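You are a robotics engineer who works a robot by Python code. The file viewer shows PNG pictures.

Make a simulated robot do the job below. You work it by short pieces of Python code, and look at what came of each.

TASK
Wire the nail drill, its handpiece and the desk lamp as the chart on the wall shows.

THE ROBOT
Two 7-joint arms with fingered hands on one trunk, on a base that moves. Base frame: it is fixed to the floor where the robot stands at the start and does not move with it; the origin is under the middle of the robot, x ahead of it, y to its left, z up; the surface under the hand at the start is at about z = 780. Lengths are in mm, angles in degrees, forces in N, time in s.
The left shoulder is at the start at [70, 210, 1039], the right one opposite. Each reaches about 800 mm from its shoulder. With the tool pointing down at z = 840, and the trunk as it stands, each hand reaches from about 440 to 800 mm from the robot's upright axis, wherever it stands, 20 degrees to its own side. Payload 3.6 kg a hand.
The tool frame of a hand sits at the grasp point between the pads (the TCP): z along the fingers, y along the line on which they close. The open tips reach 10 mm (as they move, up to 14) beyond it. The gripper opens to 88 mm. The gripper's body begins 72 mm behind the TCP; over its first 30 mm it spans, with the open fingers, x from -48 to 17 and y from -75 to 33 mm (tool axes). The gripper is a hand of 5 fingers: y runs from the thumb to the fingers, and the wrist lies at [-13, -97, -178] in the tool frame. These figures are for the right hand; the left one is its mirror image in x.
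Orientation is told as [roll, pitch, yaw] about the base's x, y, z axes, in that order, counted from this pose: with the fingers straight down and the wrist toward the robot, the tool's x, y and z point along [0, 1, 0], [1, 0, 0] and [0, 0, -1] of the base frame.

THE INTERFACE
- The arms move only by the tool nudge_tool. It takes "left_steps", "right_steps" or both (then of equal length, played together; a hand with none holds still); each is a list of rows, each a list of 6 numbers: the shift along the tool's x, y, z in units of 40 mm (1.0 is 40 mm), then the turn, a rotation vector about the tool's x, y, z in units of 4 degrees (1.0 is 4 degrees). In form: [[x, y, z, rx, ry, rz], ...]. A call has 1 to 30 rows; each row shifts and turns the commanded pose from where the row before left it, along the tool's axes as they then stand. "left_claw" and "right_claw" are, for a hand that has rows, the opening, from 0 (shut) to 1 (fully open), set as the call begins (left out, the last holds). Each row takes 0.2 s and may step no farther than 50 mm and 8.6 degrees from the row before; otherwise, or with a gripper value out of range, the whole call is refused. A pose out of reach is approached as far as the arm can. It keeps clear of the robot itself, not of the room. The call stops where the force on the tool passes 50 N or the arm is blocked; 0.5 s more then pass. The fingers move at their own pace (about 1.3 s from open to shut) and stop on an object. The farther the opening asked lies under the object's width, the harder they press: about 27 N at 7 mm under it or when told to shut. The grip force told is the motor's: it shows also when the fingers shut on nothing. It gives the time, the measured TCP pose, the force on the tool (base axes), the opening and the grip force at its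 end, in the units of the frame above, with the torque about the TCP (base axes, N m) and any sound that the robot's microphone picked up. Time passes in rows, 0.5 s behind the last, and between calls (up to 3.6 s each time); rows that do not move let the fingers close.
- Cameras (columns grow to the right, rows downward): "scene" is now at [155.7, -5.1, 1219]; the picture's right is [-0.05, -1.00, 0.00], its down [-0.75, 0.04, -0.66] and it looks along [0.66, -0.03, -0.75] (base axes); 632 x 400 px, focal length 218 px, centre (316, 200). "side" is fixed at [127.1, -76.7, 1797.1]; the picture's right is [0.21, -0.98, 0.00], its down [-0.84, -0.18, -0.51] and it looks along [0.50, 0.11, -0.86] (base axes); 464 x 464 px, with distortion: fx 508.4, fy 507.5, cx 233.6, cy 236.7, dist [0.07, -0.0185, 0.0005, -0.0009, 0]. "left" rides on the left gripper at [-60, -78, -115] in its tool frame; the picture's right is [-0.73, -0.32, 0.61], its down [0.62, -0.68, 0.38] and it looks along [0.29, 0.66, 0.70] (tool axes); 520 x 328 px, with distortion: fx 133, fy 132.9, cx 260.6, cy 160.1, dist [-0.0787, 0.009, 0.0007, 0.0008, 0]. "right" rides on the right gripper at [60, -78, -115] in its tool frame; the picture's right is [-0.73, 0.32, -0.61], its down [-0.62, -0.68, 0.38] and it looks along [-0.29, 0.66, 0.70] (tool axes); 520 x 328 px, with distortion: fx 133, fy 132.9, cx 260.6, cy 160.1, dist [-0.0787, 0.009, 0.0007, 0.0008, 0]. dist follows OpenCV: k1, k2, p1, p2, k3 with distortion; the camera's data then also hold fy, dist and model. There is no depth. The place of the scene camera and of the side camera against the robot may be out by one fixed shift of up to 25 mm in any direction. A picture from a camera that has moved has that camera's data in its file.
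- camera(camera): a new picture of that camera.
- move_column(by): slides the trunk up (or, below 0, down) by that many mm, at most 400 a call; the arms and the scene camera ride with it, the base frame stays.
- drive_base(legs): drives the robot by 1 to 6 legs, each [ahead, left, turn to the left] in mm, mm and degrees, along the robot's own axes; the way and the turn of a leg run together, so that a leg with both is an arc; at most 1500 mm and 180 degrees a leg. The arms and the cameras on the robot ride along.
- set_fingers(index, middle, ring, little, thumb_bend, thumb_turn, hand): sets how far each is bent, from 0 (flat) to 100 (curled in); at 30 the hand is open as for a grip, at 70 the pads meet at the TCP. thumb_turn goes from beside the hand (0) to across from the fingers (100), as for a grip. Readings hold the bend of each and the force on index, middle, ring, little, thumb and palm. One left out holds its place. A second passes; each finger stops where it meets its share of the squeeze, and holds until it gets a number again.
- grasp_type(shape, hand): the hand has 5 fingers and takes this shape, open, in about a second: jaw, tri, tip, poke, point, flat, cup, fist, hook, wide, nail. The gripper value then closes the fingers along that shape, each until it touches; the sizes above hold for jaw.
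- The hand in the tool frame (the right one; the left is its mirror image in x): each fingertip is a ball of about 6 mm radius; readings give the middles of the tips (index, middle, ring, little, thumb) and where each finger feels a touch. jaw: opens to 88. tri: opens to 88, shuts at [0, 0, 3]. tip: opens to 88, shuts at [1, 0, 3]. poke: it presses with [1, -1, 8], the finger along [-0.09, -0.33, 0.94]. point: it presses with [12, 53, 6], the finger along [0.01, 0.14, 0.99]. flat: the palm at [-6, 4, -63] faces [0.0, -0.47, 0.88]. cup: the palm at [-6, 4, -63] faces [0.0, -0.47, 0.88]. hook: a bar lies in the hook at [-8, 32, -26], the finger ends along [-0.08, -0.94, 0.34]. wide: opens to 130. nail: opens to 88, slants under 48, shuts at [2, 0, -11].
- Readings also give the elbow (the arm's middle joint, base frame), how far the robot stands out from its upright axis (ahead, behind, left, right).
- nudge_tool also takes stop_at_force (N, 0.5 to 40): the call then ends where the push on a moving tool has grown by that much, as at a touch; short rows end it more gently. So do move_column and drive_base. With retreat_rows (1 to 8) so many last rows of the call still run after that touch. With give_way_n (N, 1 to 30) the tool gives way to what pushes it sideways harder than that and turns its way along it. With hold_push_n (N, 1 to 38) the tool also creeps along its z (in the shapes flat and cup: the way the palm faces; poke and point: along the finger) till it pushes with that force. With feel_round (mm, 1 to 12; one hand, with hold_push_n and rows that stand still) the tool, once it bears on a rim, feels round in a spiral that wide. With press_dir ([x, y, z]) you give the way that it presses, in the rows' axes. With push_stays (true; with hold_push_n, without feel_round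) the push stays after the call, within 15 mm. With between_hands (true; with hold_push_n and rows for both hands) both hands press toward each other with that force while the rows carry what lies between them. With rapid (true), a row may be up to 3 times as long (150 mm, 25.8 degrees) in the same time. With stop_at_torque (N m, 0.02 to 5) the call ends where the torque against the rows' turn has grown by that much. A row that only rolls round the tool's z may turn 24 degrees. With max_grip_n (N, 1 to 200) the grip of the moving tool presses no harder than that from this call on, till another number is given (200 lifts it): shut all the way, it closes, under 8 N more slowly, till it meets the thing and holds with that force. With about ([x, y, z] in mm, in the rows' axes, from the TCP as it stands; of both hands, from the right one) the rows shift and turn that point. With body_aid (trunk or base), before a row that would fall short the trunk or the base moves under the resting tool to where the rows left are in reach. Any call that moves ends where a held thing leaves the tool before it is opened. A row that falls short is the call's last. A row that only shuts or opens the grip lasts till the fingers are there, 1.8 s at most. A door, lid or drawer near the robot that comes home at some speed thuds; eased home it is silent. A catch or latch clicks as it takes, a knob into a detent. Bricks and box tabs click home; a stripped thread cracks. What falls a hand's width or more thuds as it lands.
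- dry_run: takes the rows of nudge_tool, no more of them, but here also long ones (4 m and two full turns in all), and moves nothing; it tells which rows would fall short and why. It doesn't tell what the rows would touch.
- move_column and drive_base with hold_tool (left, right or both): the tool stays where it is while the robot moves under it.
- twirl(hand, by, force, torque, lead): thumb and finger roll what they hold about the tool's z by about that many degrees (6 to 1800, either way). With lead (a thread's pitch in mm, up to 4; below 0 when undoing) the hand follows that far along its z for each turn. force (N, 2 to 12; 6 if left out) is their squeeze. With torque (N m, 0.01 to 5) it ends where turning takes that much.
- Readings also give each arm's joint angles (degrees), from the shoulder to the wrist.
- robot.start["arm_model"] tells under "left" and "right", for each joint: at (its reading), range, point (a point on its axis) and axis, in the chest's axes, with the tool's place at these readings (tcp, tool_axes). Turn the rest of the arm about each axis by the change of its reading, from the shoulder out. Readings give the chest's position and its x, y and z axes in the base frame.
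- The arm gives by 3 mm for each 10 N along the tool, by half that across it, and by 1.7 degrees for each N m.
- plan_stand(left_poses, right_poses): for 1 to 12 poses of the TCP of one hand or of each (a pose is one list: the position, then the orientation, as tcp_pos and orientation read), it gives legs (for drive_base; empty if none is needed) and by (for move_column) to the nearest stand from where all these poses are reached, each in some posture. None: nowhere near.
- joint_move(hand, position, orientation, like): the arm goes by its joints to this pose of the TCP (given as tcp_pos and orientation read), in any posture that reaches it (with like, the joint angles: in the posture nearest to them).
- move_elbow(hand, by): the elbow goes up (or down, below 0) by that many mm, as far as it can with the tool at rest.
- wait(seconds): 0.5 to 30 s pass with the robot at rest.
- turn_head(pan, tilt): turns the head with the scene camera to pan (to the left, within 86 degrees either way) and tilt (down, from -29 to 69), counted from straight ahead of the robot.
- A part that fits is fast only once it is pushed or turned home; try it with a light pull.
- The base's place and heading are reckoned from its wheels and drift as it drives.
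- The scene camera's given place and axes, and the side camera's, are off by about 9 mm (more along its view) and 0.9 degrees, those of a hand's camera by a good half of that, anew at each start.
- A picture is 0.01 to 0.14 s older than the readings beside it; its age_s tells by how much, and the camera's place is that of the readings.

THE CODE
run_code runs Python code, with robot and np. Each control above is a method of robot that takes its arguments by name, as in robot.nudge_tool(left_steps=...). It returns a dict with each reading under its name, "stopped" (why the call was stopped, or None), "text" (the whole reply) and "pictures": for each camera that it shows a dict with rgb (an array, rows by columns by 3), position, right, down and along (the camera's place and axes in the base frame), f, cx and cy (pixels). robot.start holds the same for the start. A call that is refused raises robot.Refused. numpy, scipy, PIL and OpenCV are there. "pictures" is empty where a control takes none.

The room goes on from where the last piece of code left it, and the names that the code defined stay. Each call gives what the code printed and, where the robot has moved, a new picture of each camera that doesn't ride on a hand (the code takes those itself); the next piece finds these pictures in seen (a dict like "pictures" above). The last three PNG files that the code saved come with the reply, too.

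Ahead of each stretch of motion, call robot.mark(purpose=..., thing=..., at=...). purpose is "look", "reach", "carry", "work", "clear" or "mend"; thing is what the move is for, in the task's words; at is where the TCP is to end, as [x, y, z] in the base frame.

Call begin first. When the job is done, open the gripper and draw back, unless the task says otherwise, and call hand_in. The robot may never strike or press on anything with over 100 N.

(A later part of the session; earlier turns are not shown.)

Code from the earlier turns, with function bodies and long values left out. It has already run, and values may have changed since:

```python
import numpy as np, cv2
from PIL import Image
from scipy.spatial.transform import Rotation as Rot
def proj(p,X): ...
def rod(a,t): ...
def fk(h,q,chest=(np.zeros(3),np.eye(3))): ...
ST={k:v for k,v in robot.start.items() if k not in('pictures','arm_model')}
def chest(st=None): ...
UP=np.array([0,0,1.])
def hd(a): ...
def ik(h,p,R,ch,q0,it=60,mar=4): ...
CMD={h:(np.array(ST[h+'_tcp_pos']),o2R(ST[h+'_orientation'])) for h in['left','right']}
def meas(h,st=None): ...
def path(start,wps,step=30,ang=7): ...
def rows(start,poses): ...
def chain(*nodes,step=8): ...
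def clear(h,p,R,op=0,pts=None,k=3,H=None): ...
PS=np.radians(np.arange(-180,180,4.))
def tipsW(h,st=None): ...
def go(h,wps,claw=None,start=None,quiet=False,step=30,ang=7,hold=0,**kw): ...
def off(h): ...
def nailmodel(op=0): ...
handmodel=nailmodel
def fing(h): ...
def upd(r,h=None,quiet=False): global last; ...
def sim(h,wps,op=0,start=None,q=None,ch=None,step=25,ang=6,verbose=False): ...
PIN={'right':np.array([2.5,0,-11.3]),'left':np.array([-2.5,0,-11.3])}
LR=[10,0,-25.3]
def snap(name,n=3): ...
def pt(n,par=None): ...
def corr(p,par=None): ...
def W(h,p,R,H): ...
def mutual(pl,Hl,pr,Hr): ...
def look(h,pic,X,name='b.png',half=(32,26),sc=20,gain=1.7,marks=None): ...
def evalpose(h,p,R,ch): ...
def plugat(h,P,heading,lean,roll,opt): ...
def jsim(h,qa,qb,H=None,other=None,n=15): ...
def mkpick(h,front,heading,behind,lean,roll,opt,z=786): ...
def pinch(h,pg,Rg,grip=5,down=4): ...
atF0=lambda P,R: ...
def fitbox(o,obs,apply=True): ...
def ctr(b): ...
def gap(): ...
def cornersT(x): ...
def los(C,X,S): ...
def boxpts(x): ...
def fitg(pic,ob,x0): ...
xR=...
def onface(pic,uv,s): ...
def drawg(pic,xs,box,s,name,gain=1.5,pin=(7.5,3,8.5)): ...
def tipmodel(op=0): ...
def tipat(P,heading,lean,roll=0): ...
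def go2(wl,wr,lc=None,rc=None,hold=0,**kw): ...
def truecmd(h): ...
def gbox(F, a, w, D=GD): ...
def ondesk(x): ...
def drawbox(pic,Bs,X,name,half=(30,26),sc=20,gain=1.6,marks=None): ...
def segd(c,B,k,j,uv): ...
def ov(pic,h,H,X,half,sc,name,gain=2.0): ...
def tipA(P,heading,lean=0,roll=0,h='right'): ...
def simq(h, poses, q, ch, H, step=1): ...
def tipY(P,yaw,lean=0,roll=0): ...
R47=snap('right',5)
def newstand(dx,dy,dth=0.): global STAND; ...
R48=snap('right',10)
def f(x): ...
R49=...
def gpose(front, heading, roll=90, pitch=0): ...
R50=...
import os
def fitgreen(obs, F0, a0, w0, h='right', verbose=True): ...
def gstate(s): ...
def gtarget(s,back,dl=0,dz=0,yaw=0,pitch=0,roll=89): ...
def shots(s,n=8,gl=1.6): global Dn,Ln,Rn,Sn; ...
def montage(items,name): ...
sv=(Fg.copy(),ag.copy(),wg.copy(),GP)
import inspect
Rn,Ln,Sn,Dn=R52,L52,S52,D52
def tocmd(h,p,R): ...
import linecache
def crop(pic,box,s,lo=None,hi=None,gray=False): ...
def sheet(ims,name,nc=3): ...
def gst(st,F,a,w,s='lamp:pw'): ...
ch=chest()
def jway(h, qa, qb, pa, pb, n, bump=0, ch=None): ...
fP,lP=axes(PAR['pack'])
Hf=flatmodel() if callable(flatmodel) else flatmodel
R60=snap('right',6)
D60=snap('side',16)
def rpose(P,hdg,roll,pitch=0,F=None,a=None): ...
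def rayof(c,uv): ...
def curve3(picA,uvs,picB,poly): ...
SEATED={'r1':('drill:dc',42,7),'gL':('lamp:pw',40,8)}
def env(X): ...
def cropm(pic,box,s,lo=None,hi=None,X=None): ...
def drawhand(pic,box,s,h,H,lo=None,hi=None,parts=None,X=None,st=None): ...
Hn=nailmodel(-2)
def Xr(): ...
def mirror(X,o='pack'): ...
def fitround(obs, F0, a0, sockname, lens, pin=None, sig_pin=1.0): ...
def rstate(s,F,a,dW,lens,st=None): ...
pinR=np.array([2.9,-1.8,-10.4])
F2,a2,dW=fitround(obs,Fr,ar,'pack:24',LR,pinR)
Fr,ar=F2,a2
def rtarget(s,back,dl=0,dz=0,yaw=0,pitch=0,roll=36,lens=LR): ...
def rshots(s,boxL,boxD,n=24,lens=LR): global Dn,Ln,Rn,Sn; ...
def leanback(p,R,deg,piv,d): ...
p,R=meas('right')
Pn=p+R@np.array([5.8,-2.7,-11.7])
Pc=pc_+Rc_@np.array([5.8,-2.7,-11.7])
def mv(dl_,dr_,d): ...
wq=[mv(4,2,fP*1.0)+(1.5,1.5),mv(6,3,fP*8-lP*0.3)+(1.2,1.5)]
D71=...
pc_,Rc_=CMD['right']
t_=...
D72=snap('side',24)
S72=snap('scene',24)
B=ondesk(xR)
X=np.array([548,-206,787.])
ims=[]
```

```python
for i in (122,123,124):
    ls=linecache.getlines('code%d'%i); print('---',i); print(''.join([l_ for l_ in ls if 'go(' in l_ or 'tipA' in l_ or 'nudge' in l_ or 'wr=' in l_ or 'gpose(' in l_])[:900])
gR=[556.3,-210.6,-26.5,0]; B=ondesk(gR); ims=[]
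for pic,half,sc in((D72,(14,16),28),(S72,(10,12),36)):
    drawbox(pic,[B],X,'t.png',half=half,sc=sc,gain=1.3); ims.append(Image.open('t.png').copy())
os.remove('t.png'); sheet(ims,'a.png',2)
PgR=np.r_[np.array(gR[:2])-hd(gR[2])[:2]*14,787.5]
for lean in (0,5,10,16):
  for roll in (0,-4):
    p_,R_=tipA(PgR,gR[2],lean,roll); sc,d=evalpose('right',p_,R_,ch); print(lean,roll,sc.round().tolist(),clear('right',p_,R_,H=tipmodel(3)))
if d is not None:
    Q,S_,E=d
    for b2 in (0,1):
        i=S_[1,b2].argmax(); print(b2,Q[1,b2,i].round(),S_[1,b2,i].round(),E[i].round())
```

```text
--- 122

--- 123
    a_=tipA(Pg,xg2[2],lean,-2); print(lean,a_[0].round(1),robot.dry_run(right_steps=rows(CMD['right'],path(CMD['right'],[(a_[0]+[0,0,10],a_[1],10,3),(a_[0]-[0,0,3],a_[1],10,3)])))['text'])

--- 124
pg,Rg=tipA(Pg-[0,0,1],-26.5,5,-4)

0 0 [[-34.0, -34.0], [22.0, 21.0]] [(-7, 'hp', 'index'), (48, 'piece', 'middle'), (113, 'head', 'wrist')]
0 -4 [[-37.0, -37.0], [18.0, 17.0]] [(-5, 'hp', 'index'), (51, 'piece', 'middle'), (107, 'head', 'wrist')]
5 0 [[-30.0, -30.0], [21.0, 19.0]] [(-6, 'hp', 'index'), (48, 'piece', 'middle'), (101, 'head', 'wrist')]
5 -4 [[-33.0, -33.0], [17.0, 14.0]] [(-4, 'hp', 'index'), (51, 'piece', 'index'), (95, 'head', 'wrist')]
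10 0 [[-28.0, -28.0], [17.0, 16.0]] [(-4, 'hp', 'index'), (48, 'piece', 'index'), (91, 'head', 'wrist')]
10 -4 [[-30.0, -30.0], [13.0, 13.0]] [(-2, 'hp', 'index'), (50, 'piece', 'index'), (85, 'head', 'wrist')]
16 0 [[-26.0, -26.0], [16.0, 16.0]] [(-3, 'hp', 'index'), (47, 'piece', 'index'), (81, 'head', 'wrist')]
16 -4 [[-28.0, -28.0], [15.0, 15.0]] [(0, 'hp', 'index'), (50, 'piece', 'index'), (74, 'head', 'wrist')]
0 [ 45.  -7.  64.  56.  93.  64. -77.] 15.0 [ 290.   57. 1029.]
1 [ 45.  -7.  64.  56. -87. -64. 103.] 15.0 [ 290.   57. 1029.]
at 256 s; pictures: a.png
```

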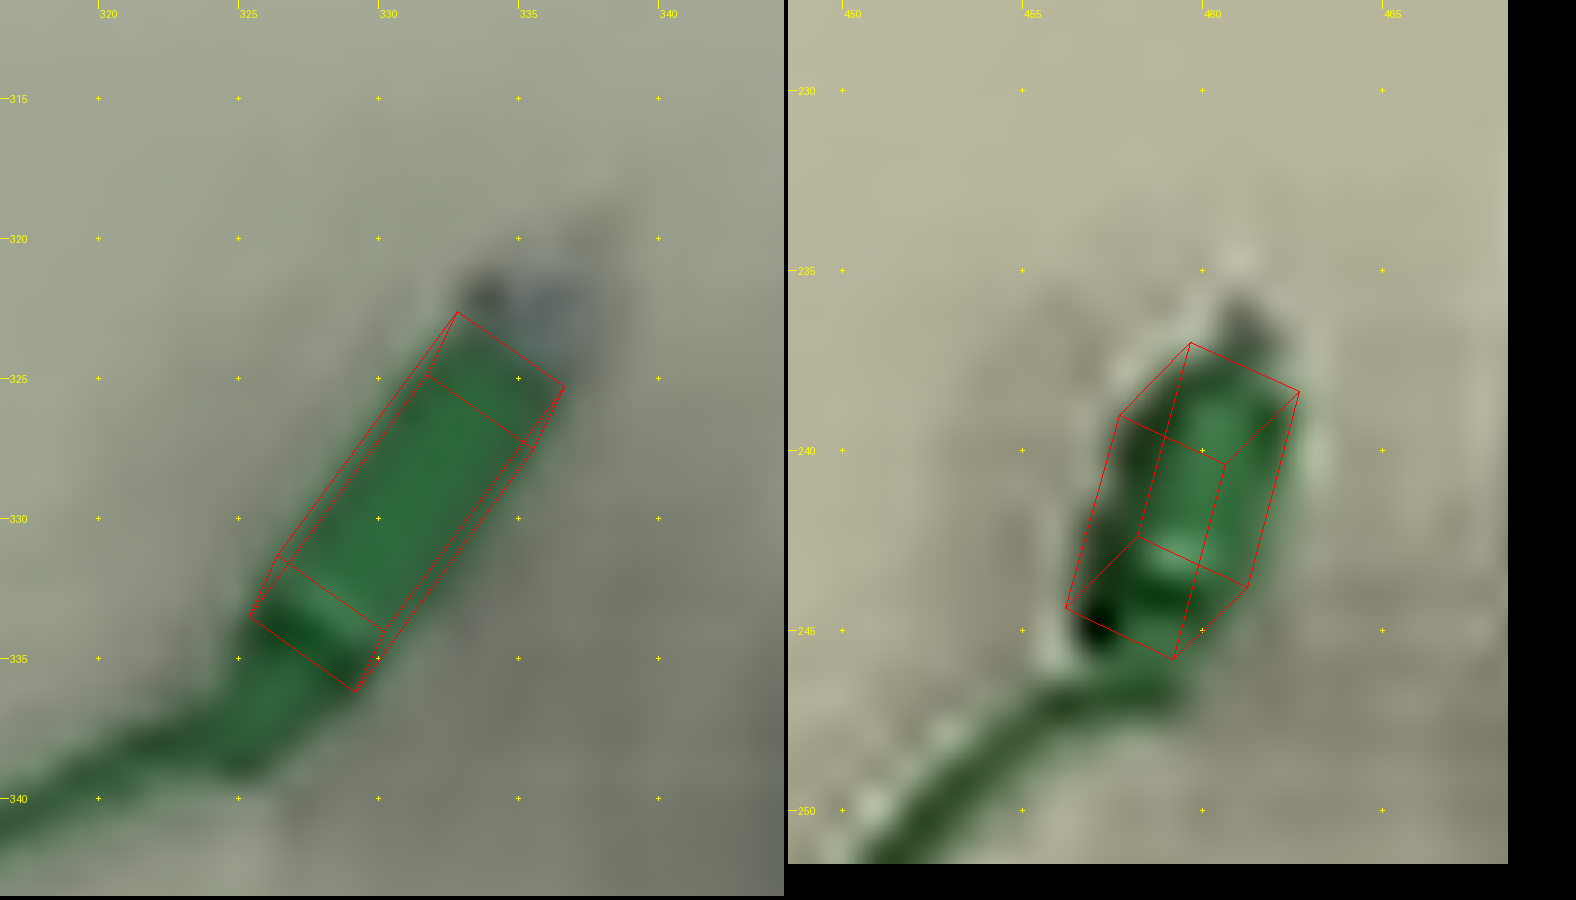

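```python
SEATED['r2']=('pack:24',42,7)
for k in (R47,R48,R49,R50): print(k['st']['right_joint angles'],k['st']['right_elbow'])
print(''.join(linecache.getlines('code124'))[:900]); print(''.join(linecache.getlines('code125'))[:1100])
def tipmodel2(op):
    # op: offset of the tips from +-12
    H=nailmodel(); H['index']=chain((10,22,-62,9),(6,29.5+op*.42,-29,7),(3,20.5+op*.85,-9,6.5),(0.7,12+op,3.5,6)); H['thumb']=handmodel(op)['thumb']; return H
sheet([drawhand(D60,(228,305,290,368),14,'right',tipmodel2(4),10,200,('index','thumb')),drawhand(R60,(240,130,330,220),10,'right',tipmodel2(4),10,200,('index',))],'a.png',2)
gR=[555.6,-210.7,-26.5,0]
def scan(p_,R_):
    sc,d=evalpose('right',p_,R_,ch); Q,S_,E=d
    for i in range(0,len(PS),max(1,len(PS)//24)):
        if S_[1,1,i]>3: print('   ',Q[1,1,i].round(),S_[1,1,i].round(),E[i].round())
for lean in (5,):
    PgR=np.r_[np.array(gR[:2])-hd(gR[2])[:2]*16+hd(gR[2]+90)[:2]*11,787.5]
    p_,R_=tipA(PgR,gR[2],lean,-4); print(clear('right',p_,R_,H=tipmodel2(11))); scan(p_,R_)
Fg,ag,wg=sv[:3]
for roll in (76,88):
    p_,R_=gtarget('pack:usb',-9,roll=roll); print(roll,clear('right',p_,R_,H=tipmodel2(-4),k=4)); scan(p_,R_)
```

```text
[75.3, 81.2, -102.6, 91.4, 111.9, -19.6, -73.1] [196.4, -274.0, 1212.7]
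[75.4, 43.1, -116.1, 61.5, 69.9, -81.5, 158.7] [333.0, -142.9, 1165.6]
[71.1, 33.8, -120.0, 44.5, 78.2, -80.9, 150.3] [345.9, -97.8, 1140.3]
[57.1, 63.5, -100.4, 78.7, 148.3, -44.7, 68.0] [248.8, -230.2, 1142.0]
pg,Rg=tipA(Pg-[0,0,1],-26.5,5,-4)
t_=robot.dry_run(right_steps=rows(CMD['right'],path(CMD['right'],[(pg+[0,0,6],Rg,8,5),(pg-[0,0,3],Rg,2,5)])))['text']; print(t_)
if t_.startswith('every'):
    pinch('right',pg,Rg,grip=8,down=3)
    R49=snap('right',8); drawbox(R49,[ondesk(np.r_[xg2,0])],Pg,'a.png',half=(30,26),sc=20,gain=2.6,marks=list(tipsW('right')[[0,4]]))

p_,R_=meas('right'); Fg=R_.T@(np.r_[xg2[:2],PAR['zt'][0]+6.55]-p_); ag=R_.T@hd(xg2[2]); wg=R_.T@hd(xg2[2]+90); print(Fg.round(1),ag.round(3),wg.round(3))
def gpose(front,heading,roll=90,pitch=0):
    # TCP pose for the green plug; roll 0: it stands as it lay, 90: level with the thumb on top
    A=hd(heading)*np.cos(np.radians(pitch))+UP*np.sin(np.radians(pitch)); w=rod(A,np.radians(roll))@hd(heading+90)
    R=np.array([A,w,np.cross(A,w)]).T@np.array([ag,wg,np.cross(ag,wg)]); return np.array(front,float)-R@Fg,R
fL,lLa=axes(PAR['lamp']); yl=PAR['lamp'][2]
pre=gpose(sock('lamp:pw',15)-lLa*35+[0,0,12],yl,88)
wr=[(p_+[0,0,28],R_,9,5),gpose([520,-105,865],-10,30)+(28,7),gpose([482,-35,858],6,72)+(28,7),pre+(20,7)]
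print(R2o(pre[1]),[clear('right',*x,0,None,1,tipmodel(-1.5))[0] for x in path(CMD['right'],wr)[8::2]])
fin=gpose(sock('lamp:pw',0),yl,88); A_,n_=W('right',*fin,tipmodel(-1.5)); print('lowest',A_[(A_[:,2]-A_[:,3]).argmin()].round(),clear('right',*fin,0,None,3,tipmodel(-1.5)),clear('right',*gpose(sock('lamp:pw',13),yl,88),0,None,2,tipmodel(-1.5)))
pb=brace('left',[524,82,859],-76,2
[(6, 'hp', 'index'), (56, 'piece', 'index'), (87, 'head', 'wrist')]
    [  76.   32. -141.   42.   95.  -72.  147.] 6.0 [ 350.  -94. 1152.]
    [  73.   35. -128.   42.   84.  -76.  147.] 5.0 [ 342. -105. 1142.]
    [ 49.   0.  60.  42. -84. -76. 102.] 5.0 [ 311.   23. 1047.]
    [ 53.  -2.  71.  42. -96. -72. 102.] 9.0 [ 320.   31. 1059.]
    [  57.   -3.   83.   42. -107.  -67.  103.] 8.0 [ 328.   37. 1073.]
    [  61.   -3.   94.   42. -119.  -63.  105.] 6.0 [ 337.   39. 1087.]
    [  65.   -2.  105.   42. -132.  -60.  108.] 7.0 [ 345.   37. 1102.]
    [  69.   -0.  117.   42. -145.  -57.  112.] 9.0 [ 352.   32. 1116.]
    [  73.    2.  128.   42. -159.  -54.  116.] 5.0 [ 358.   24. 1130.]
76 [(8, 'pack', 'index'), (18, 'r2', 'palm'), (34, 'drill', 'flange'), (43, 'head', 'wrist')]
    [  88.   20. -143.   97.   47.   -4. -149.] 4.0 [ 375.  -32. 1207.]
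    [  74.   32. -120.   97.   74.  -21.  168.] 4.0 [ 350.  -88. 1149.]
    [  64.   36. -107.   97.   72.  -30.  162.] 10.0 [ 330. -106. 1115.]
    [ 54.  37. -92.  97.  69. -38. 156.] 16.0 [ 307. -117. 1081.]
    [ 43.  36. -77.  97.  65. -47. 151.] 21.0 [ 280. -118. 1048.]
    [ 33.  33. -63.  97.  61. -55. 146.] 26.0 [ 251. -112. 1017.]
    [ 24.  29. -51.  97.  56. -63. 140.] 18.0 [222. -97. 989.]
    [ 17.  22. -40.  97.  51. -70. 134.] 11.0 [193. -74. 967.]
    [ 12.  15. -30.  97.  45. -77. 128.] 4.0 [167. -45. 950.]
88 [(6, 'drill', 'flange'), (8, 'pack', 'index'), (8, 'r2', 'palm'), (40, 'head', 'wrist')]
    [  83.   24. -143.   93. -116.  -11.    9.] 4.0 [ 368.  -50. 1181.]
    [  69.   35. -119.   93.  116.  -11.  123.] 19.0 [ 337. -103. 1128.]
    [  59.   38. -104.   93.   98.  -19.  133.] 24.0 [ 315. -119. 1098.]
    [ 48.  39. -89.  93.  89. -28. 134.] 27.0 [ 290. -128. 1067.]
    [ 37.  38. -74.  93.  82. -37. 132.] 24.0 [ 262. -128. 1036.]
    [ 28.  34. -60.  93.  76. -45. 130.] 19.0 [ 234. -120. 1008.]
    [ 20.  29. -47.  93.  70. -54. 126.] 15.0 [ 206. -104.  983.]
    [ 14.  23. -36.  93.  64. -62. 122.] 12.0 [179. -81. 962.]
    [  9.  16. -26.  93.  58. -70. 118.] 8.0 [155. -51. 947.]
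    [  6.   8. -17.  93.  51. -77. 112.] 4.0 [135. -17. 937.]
at 256 s; pictures: a.png
```

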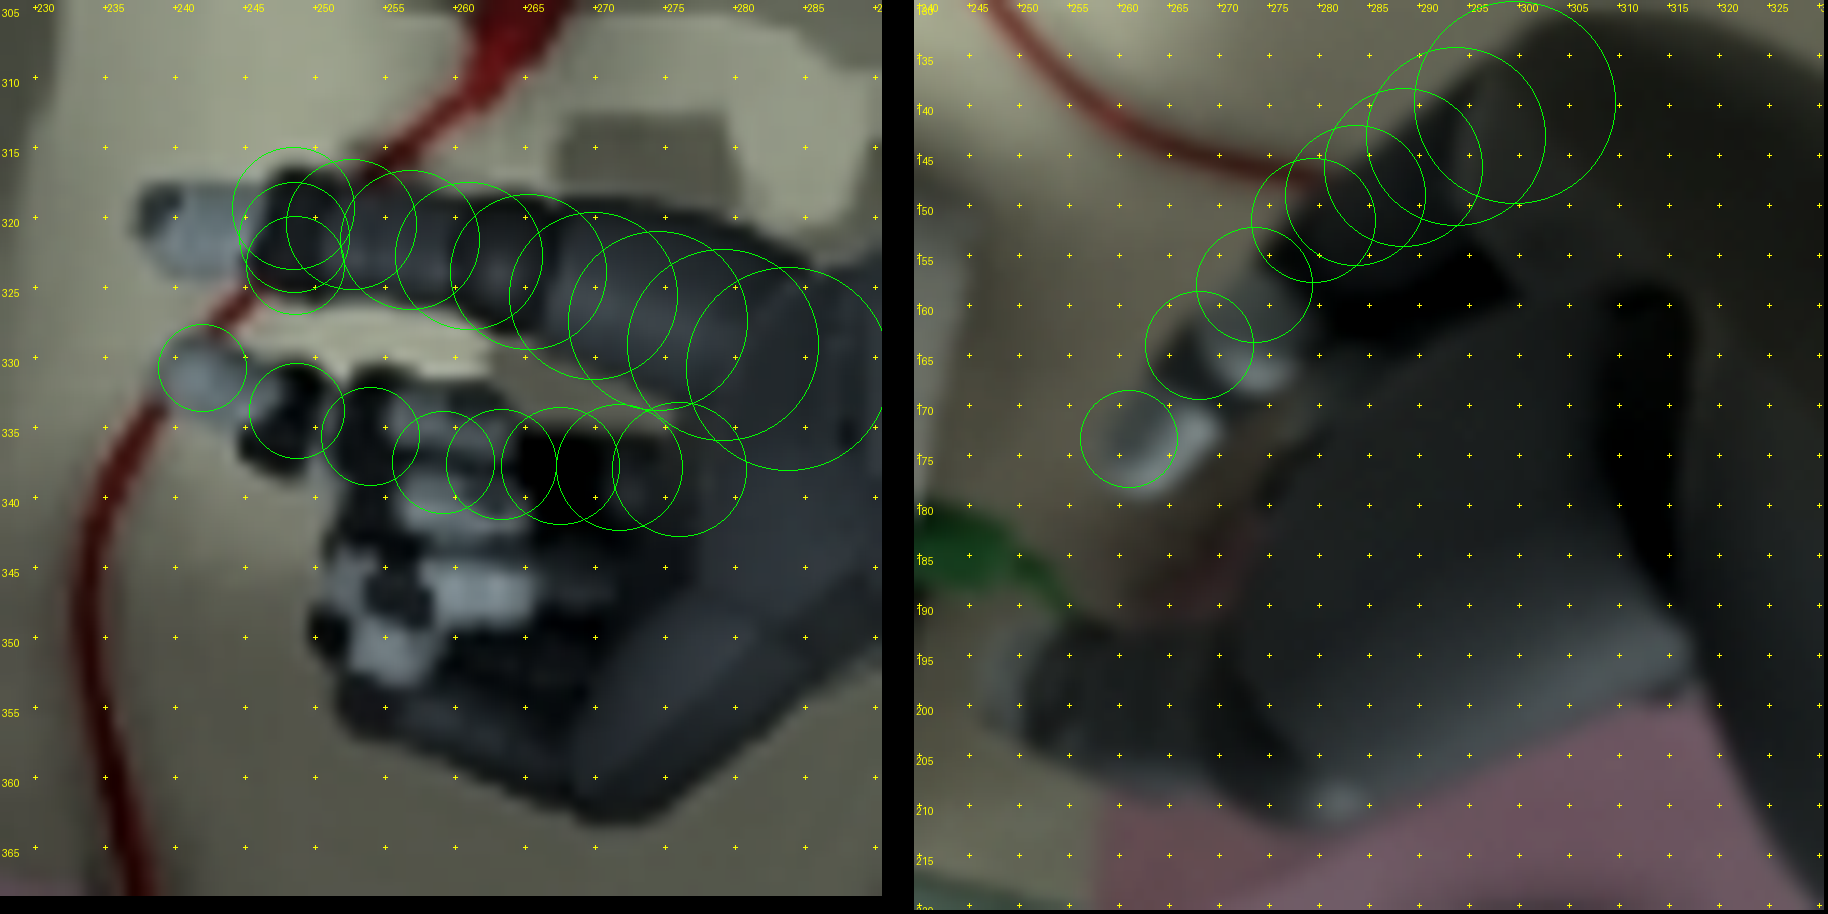

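```python
p0,R0=meas('right'); ru=np.cross(fP,R0[:,1]); ru*=np.sign(ru[2])/np.linalg.norm(ru); print(ru.round(2))
ex=[(p0+fP*0.5,R0,0.3,5),(p0+ru*18-fP*8,R0,7,5),(p0+ru*25-fP*22+UP*40,R0,18,5)]
q0=np.array(ST['right_joint angles']); q1=sim('right',ex,op=3,start=(p0,R0))
print(min(clear('right',p,R,H=nailmodel(4))[0] for p,R in path((p0,R0),ex)[3:]),min(mutual(meas('left'),Hf,x,nailmodel(4)) for x in path((p0,R0),ex)))
PgR=np.r_[np.array(gR[:2])-hd(gR[2])[:2]*15+hd(gR[2]+90)[:2]*10,787.5]
hov=tipA(PgR+[0,0,24],gR[2],5,-3); qh,ok=ik('right',*hov,ch,[74,35,-132,48,88,-75,148]); print(qh.round(),ok)
qm=np.array([55,62,-85,105,75,-25,25.]); pm_=np.array([440,-70,935.]); Rm_=fk('right',qm,ch)[1]; qm,ok=ik('right',pm_,Rm_,ch,qm); print(qm.round(),ok)
f1=jway('right',q1,qm,ex[-1][0],pm_,21,bump=[-15,0,22]); f2=jway('right',qm,qh,pm_,hov[0],22,bump=[0,15,25]); f2[-1]=hov
q=q1; Rl=R0
for k,(p,R) in enumerate(f1+f2):
    q,ok=ik('right',p,R,ch,q); pts=fk('right',q,ch)[2]
    if k%3==0 or not ok: print(p.round(),round(np.degrees(Rot.from_matrix(R@Rl.T).magnitude()),1),ok,q.round(),clear('right',p,R,4,pts,2,tipmodel2(10)))
    Rl=R
```

```text
[-0.13  0.68  0.72]
sim clearance (1, 'r2', 'index', [433.0, 172.0, 818.0]) margin (2, [-6.0, 5.0, -28.0, 123.0, -9.0, -79.0, -99.0]) end [ -6.   5. -28. 123.  -9. -79. -99.]
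(7, 'r2', 'index') (42, 'thumb', 'little')
[  79.   38. -133.   50.   87.  -76.  149.] True
[ 54.  88. -82. 103. 129. -34. -31.] True
[407. 173. 882.] 5.1 True [ -13.   -8.  -15.  127.   -5.  -77. -121.] [(26, 'pack', 'index'), (36, 'drill', 'thumb')]
[407. 161. 888.] 4.7 False [ -16.  -19.   -5.  129.    1.  -77. -138.] [(31, 'pack', 'index'), (36, 'drill', 'thumb')]
[406. 136. 900.] 4.3 True [ -3.  28. -20. 131.  30. -76. -96.] [(22, 'drill', 'index'), (44, 'pack', 'index')]
[406. 100. 915.] 4.8 True [  2.  41. -16. 128.  55. -77. -91.] [(32, 'drill', 'index'), (54, 'head', 'thumb')]
[408.  63. 926.] 6.2 True [ 10.  52. -18. 122.  74. -77. -80.] [(36, 'head', 'little'), (46, 'drill', 'index')]
[414.  27. 933.] 7.8 True [ 15.  58. -20. 114.  86. -77. -67.] [(14, 'head', 'little'), (56, 'drill', 'index')]
[422.  -9. 936.] 9.3 True [ 12.  61. -15. 108.  93. -75. -50.] [(26, 'head', 'ring'), (64, 'drill', 'index')]
[433. -46. 936.] 10.6 True [  0.  65.  -6. 104.  98. -66. -31.] [(56, 'head', 'index'), (73, 'drill', 'index')]
[445. -74. 933.] 8.1 True [ -7.  68.  -1. 100. 102. -58. -11.] [(86, 'drill', 'index'), (91, 'head', 'index')]
[459. -85. 927.] 8.0 True [ 11.  66. -16.  89.  99. -70.   9.] [(80, 'piece', 'wrist'), (95, 'drill', 'index')]
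[474. -97. 918.] 7.9 True [ 32.  67. -38.  79.  98. -77.  29.] [(75, 'piece', 'wrist'), (107, 'drill', 'index')]
[ 488. -112.  905.] 7.9 True [ 61.  66. -77.  70. 103. -77.  47.] [(79, 'piece', 'flange'), (90, 'hp', 'little')]
[ 503. -130.  888.] 8.1 True [  78.   60. -104.   63.  105.  -77.   67.] [(70, 'piece', 'palm'), (74, 'hp', 'middle')]
[ 517. -150.  866.] 8.5 True [  84.   53. -119.   58.  102.  -77.   91.] [(45, 'hp', 'index'), (65, 'piece', 'palm')]
[ 532. -172.  841.] 9.0 True [  83.   46. -126.   55.   94.  -77.  118.] [(21, 'hp', 'index'), (62, 'piece', 'palm')]
[ 546. -196.  814.] 9.7 True [  79.   38. -132.   50.   86.  -76.  149.] [(5, 'hp', 'index'), (53, 'piece', 'index')]
at 256 s; pictures: none, as the robot has not moved
```

```python
def jchk(h,qs,H,n=14,show=True,ch=None):
    ch=chest() if ch is None else ch; w=(999,)
    for qa,qb in zip(qs[:-1],qs[1:]):
        for t in np.linspace(0,1,n)[1:]:
            q=np.array(qa)*(1-t)+np.array(qb)*t; p_,R_,pts,_=fk(h,q,ch); c=clear(h,p_,R_,6,pts,1,H)[0]; A=W(h,p_,R_,H)[0]; lo=(A[:,2]-A[:,3]).min()-780
            w=min(w,c+(p_.round().tolist(),),(round(lo),'desk','',p_.round().tolist()))
            if show: print(p_.round(),pts[5].round(),c,round(lo))
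    return w
def bestq(h,p,R,b2,near=None,k=0.05,ch_=None):
    sc,d=evalpose(h,p,R,ch if ch_ is None else ch_); Q,S_,E=d; s=S_[1,b2]-(0 if near is None else k*np.abs(Q[1,b2]-near).sum(1)); i=s.argmax(); return Q[1,b2,i],S_[1,b2,i]
# exit: sit the hand up while it rises
Pex=p0+R0@pinR
e1=(p0+ru*18-fP*8,R0); e2=plugat('right',Pex+ru*18-fP*20+UP*48-lP*10,10,42,32,'B')
qe,m=bestq('right',*e2,1,q0); print(qe.round(),m)
hv=tipA(PgR+[-8,8,75],gR[2]+5,5,0); qh0,m=bestq('right',*hv,0,[76,35,-130,50,-90,72,-33],0.15); print(qh0.round(),m)
print(jchk('right',[qe,qh0],tipmodel2(10)))
```

```text
[  81.   37. -121.  124.   23.  -61.   -1.] 19.72048856958972
[  93.   46. -138.   70.  -96.   76.  -28.] 5.030641744923855
[446. 192. 885.] [ 328.  135. 1040.] (3, 'pack', 'index') 86
[471. 210. 893.] [ 350.  125. 1032.] (12, 'pack', 'index') 94
[489. 222. 899.] [ 372.  113. 1025.] (17, 'pack', 'index') 100
[499. 227. 901.] [ 394.  100. 1020.] (17, 'pack', 'index') 99
[503. 223. 897.] [ 415.   85. 1016.] (-4, 'head', 'wrist') 92
[504. 209. 886.] [ 435.   68. 1013.] (-26, 'head', 'wrist') 79
[505. 184. 870.] [ 455.   49. 1013.] (-42, 'head', 'wrist') 62
[507. 146. 851.] [ 474.   29. 1013.] (-43, 'head', 'wrist') 44
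[511.  95. 834.] [ 491.    8. 1016.] (-27, 'head', 'wrist') 29
[517.  33. 823.] [ 508.  -14. 1020.] (-8, 'lamp', 'index') 20
[525. -38. 823.] [ 523.  -38. 1026.] (23, 'head', 'wrist') 23
[ 533. -113.  837.] [ 536.  -62. 1033.] (51, 'head', 'wrist') 41
[ 538. -187.  866.] [ 548.  -87. 1042.] (28, 'hp', 'index') 76
(-43, 'head', 'wrist', [507.0, 146.0, 851.0])
at 256 s; pictures: none, as the robot has not moved
```

```python
def nB(P,h_,l_,r_): return plugat('right',P,h_,l_,r_,'B')
Pex=p0+R0@PIN['right']
wA=[(p0+fP*0.5,R0,0.3,5),(p0+ru*18-fP*8,R0,7,5),nB(Pex+ru*16-fP*18+UP*45,8,44,33)+(16,5),nB((405,130,915),-8,28,16)+(28,7),nB((430,-10,915),-50,12,5)+(32,7.5),nB((480,-100,905),-90,0,0)+(30,7.8)]
wB=[tipY([525,-160,880],-58,3,6)+(30,7.8),(hov[0]+[-4,4,14],tipA(PgR,gR[2]+12,5,0)[1],25,7.8),hov+(10,6)]
psA=path(CMD['right'],wA); psB=path(psA[-1],wB); print(len(psA),len(psB))
qs=simq('right',psA[4:]+psB,q0,ch,tipmodel2(10),4)
print(min(clear('right',p,R,H=nailmodel(4))[0]+(k,) for k,(p,R) in enumerate(psA) if k>3),min(clear('right',p,R,H=tipmodel2(11))[0]+(k,) for k,(p,R) in enumerate(psB)))
print(clear('right',*psA[-1],H=tipmodel2(38)))
pgR=tipA(PgR-[0,0,3],gR[2],5,-3)
print(robot.dry_run(right_steps=rows(CMD['right'],psA[1::2]+psB[1::2]+[hov,pgR]))['text'][:600])
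```

```text
39 18
margin 8 hand clearance (-1, 'pack', 'index', 8)
[[  42   38  -88  112    6  -67  -39]
 [  54   37 -102  112    8  -66  -28]
 [  54   37 -102  112    8  -66  -28]
 [  68   32 -117  114   12  -67  -15]
 [  73   37 -114  123   21  -67   -5]
 [  85   48 -119  127   31  -55   13]
 [  92   62 -125  129   32  -47   30]
 [  93   77 -125  126   37  -42   40]
 [  84   81 -117  119   34  -42   62]
 [  80   80 -111  112   34  -50   85]
 [  81   73 -111  103   43  -63  105]
 [  88   63 -123   90   55  -69  127]
 [  87   49 -132   72   72  -71  146]
 [  81   36 -139   50   92  -73  149]]
(2, 'r2', 'index', 11) (4, 'hp', 'index', 17)
[(75, 'drill', 'thumb'), (88, 'head', 'cam'), (125, 'hp', 'little')]
every row is in reach
right fingertips at the last pose, as now bent (base frame): [[543.0, -205.0, 796.0], [537.0, -188.0, 833.0], [525.0, -180.0, 838.0], [517.0, -174.0, 841.0], [549.0, -185.0, 796.0]]
at 256 s; pictures: scene, side
```

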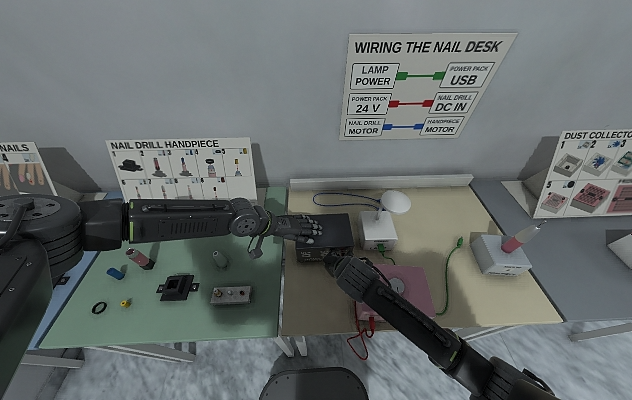

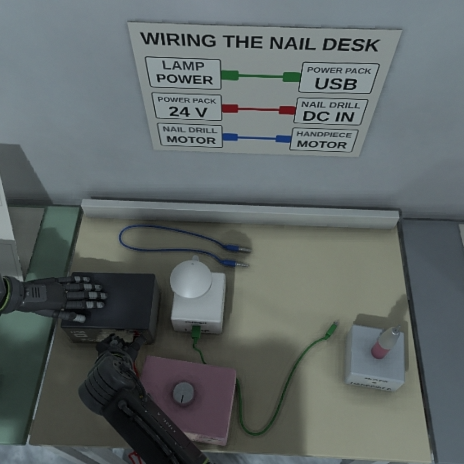

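```python
pc_,Rc_=CMD['right']
wA=[(pc_,Rc_),(pc_,Rc_)]+wA[1:]
psA=path(CMD['right'],wA); print(len(psA)); 
allp=psA+path(psA[-1],wB); n1=min(30,len(psA)); P1,P2=allp[:n1],allp[n1:]; print(len(P1),len(P2),clear('right',*P1[-1],H=tipmodel2(38)))
robot.mark(purpose='clear',thing='red plug in 24 V',at=P1[8][0].round(1).tolist())
r=go('right',[x+(50,8.5) for x in P1],claw=0.27)
if not r['stopped']:
    robot.mark(purpose='reach',thing='free green plug',at=hov[0].round(1).tolist())
    upd(robot.grasp_type(shape='tip',hand='right'),'right',True)
    t_=robot.dry_run(right_steps=rows(CMD['right'],P2+[pgR]))['text']; print(t_[:300])
    if t_.startswith('every'):
        r=go('right',[x+(50,8.5) for x in P2],claw=0.39,hold=1); print(off('right'),tipsW('right')[[0,4]].round(1))
R73=snap('right',10); D73=snap('side',10); S73=snap('scene',10); L73=snap('left',10)
drawbox(R73,[ondesk(gR)],PgR,'a.png',half=(36,30),sc=16,gain=1.8,marks=list(tipsW('right')[[0,4]]))
look('left',L73,pt('pack:12'),'b.png',half=(44,46),sc=10,gain=2.0)
```

```text
27
27 18 [(75, 'drill', 'thumb'), (88, 'head', 'cam'), (125, 'hp', 'little')]
t 263.4 stopped: None
  right [479.8, -103.5, 891.6] [0.3, 0.0, 0.1] F [1.0, -1.0, 0.2] T [0.04, 0.0, 0.02] open 24.4 grip 0.0 q [-7.0, 66.0, -9.0, 114.0, 36.0, -56.0, 45.0]
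  > right joints allow a turn about the tool's z of: [30.0, -100.0]
every row is in reach
right fingertips at the last pose, as now bent (base frame): [[523.0, -241.0, 786.0], [538.0, -188.0, 824.0], [526.0, -178.0, 830.0], [518.0, -173.0, 834.0], [568.0, -154.0, 781.0]]
t 268.5 stopped: None
  right [543.8, -197.2, 812.7] [4.8, -2.6, -116.8] F [0.2, -0.6, 0.4] T [0.01, -0.01, -0.03] open 32.0 grip 0.0 q [74.0, 42.0, -118.0, 52.0, 76.0, -81.0, 149.0]
  > right joints allow a turn about the tool's z of: [20.0, -200.0]
[2.43413129 1.48578035 1.34723143] [[ 533.8 -218.3  810. ]
 [ 554.8 -176.2  808.7]]
at 269 s; pictures: scene, side, a.png, b.png
```

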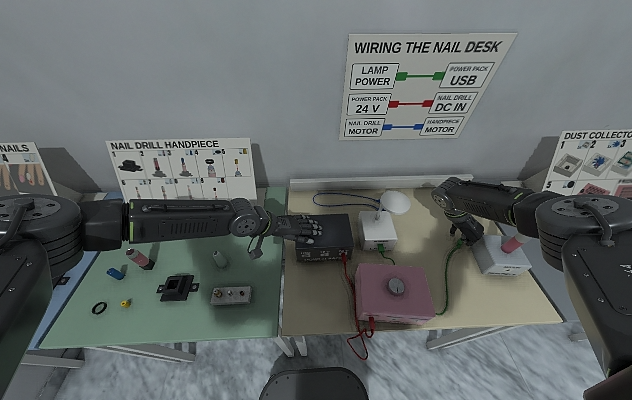

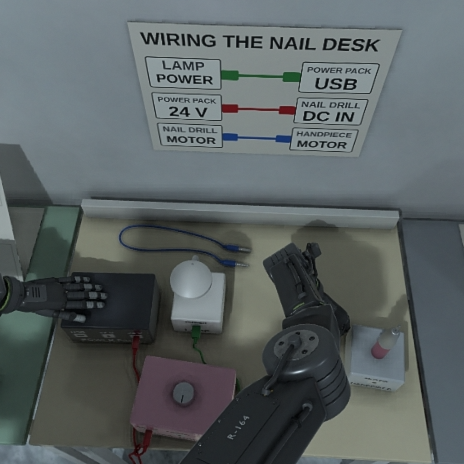

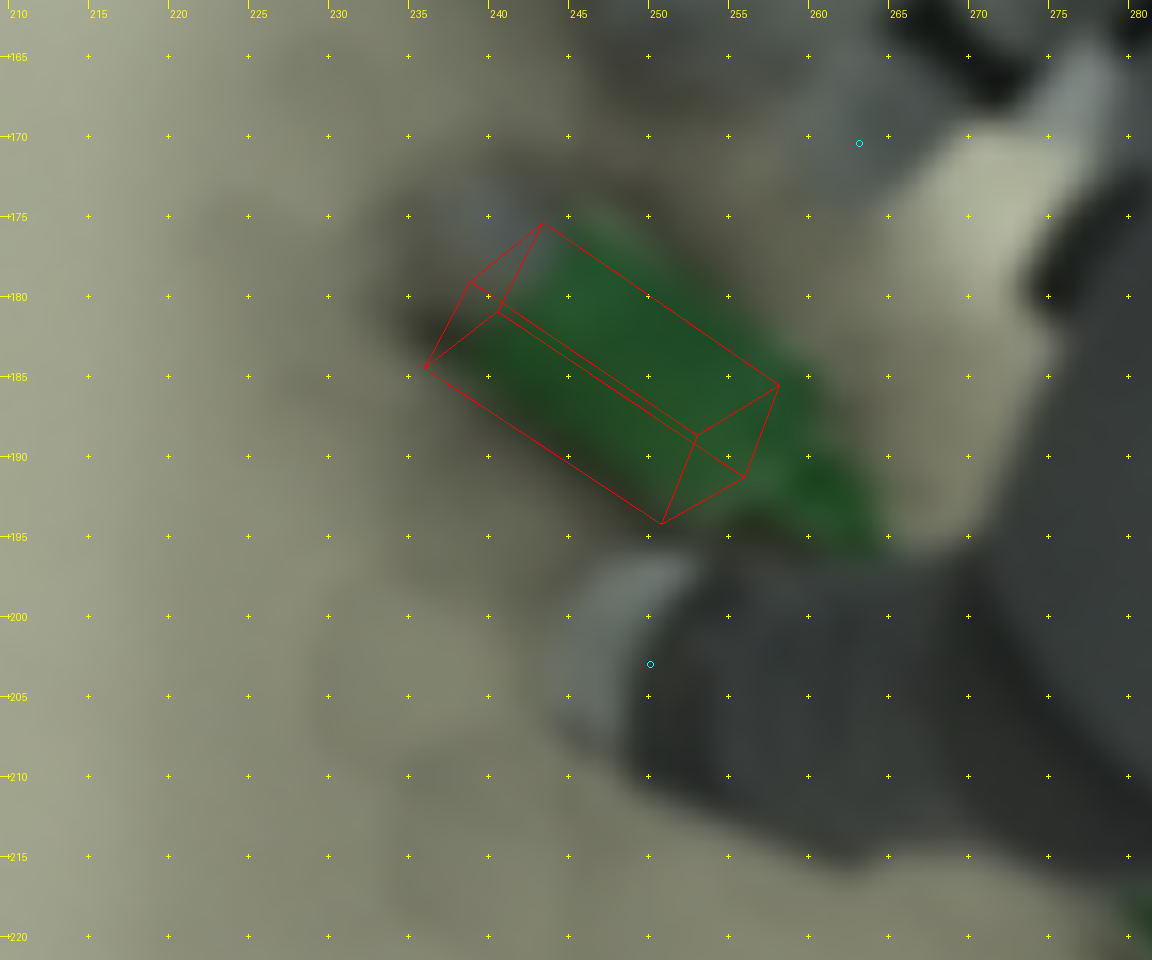

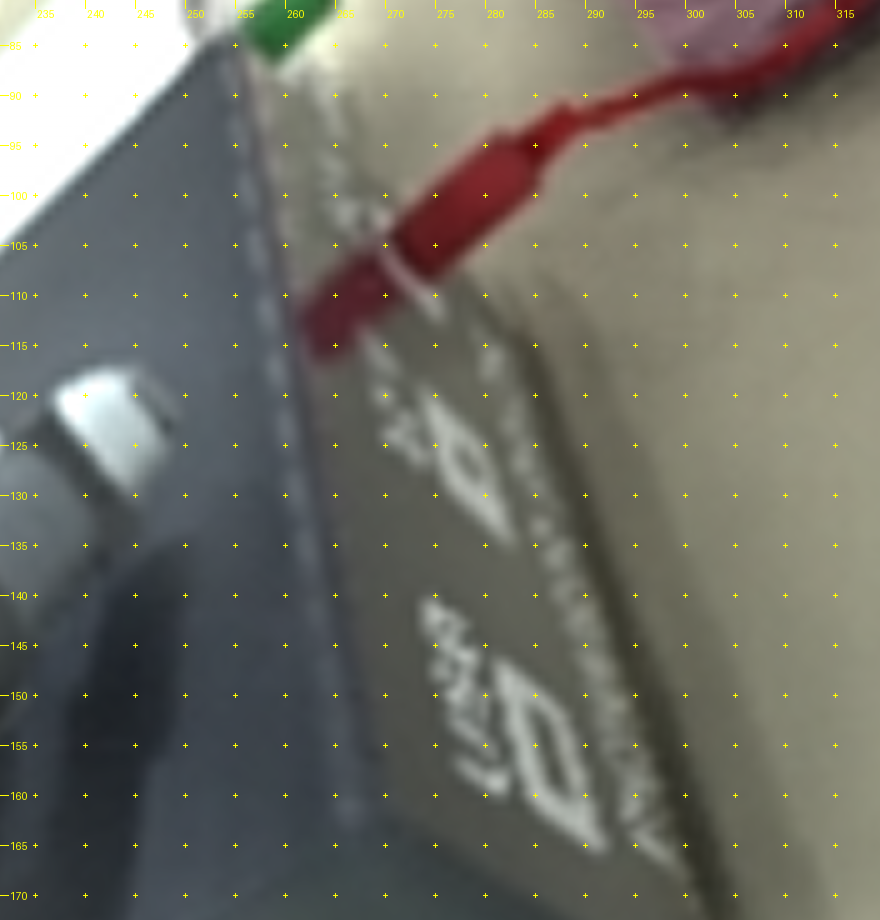

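```python
S73=snap('scene',20); R73=snap('right',16)
H2=tipmodel2(11)
sheet([drawhand(S73,(445,212,490,262),18,'right',H2,10,200,('index',),X=[pt('hp.tBL'),pt('hp.bBL'),pt('hp.tFL')]+list(tipsW('right')[[0,4]])),drawhand(R73,(230,110,320,200),10,'right',H2,10,170,('index',),X=[pt('hp.tBL'),pt('hp.bBL'),pt('hp.bFL')])],'a.png',2)
print(clear('right',*meas('right'),H=H2))
c=corr(R73); X=np.array([545,-205,787.]); print([(proj(c,[X+e])[0]-proj(c,[X])[0]).round(2).tolist() for e in (hd(-26.5),hd(63.5),UP)])
```

```text
[(3, 'hp', 'index'), (50, 'piece', 'index'), (88, 'head', 'wrist')]
[[-0.61, -0.41], [-0.27, 0.61], [0.37, -0.25]]
at 269 s; pictures: a.png
```

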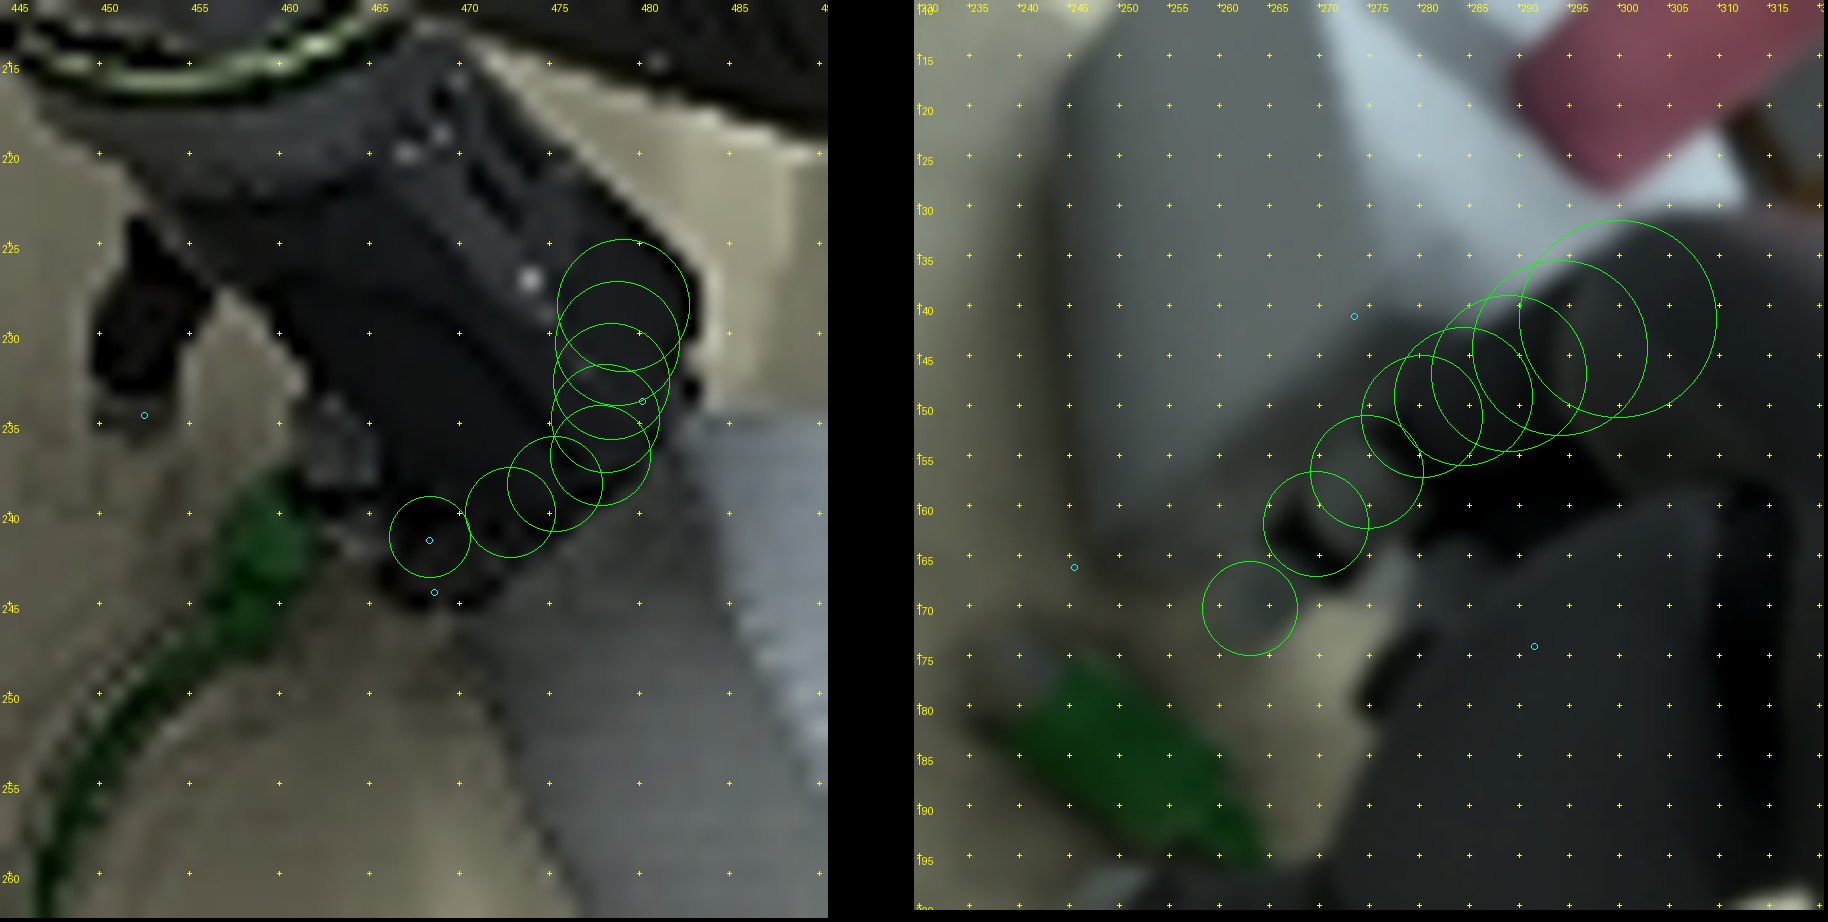

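```python
pc_,Rc_=CMD['right']; T=tipsW('right')[[0,4]]
pg=pc_+hd(63.5)*2.3+hd(-26.5)*0.7+UP*(787.0-T[:,2].mean())
t_=robot.dry_run(right_steps=rows(CMD['right'],path(CMD['right'],[(pg+[0,0,6],Rc_,8,5),(pg-[0,0,4],Rc_,2,5)])))['text']; print(t_[:200])
if t_.startswith('every'):
    robot.mark(purpose='reach',thing='free green plug',at=pg.round(1).tolist())
    pinch('right',pg,Rc_,grip=8,down=4)
    R74=snap('right',12); S74=snap('scene',12)
    gR2=[gR[0]+0.446*9.3,gR[1]+0.895*9.3,-26.5,0]
    drawbox(R74,[ondesk(gR2)],PgR,'a.png',half=(30,26),sc=20,gain=2.6,marks=list(tipsW('right')[[0,4]]))
    drawbox(S74,[ondesk(gR2)],PgR,'b.png',half=(16,14),sc=26,gain=2.0,marks=list(tipsW('right')[[0,4]]))
```

```text
every row is in reach
right fingertips at the last pose, as now bent (base frame): [[537.0, -216.0, 783.0], [540.0, -186.0, 824.0], [528.0, -176.0, 830.0], [519.0, -171.0, 835.0], [558.0, -174.0, 782.
t 270.8 stopped: stopped in row 8 (right hand): the force on the tool changed by as much as was asked; the commanded pose now lies on the row's line, as far along as the tool got
  right [547.0, -194.5, 791.1] [4.9, -2.6, -116.7] F [0.4, -0.1, 0.9] T [0.04, 0.0, 0.0] open 32.4 grip 0.1 q [70.0, 38.0, -117.0, 44.0, 76.0, -79.0, 146.0]
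  > right joints allow a turn about the tool's z of: [10.0, -190.0]
  > stopped in row 8 (right hand): the force on the tool changed by as much as was asked; the commanded pose now lies on the row's line, as far along as the tool got
[[ 537.1 -215.6  788.4]
 [ 558.5 -172.8  788.1]] [0.1, 0.0, 0.1, 0.1, 1.1, 0.0]
t 274.5 stopped: None
  right [548.5, -194.1, 789.8] [4.9, -2.6, -116.7] F [-0.1, 0.5, 3.6] T [0.04, 0.0, -0.03] open 5.3 grip 7.8 q [69.0, 38.0, -117.0, 43.0, 76.0, -79.0, 146.0]
  > right joints allow a turn about the tool's z of: [10.0, -190.0]
  tips [[1.4, 6.9, 3.7], [0.0, -10.9, 2.5]] ff [8.1, 0.0, 0.0, 0.0, 11.5, 0.1] touch [[0.9, 2.5, 2.7], None, None, None, [1.4, -8.3, 6.2]]
[[ 546.9 -201.2  786.5]
 [ 553.5 -184.6  786.8]]
at 275 s; pictures: scene, side, a.png, b.png
```

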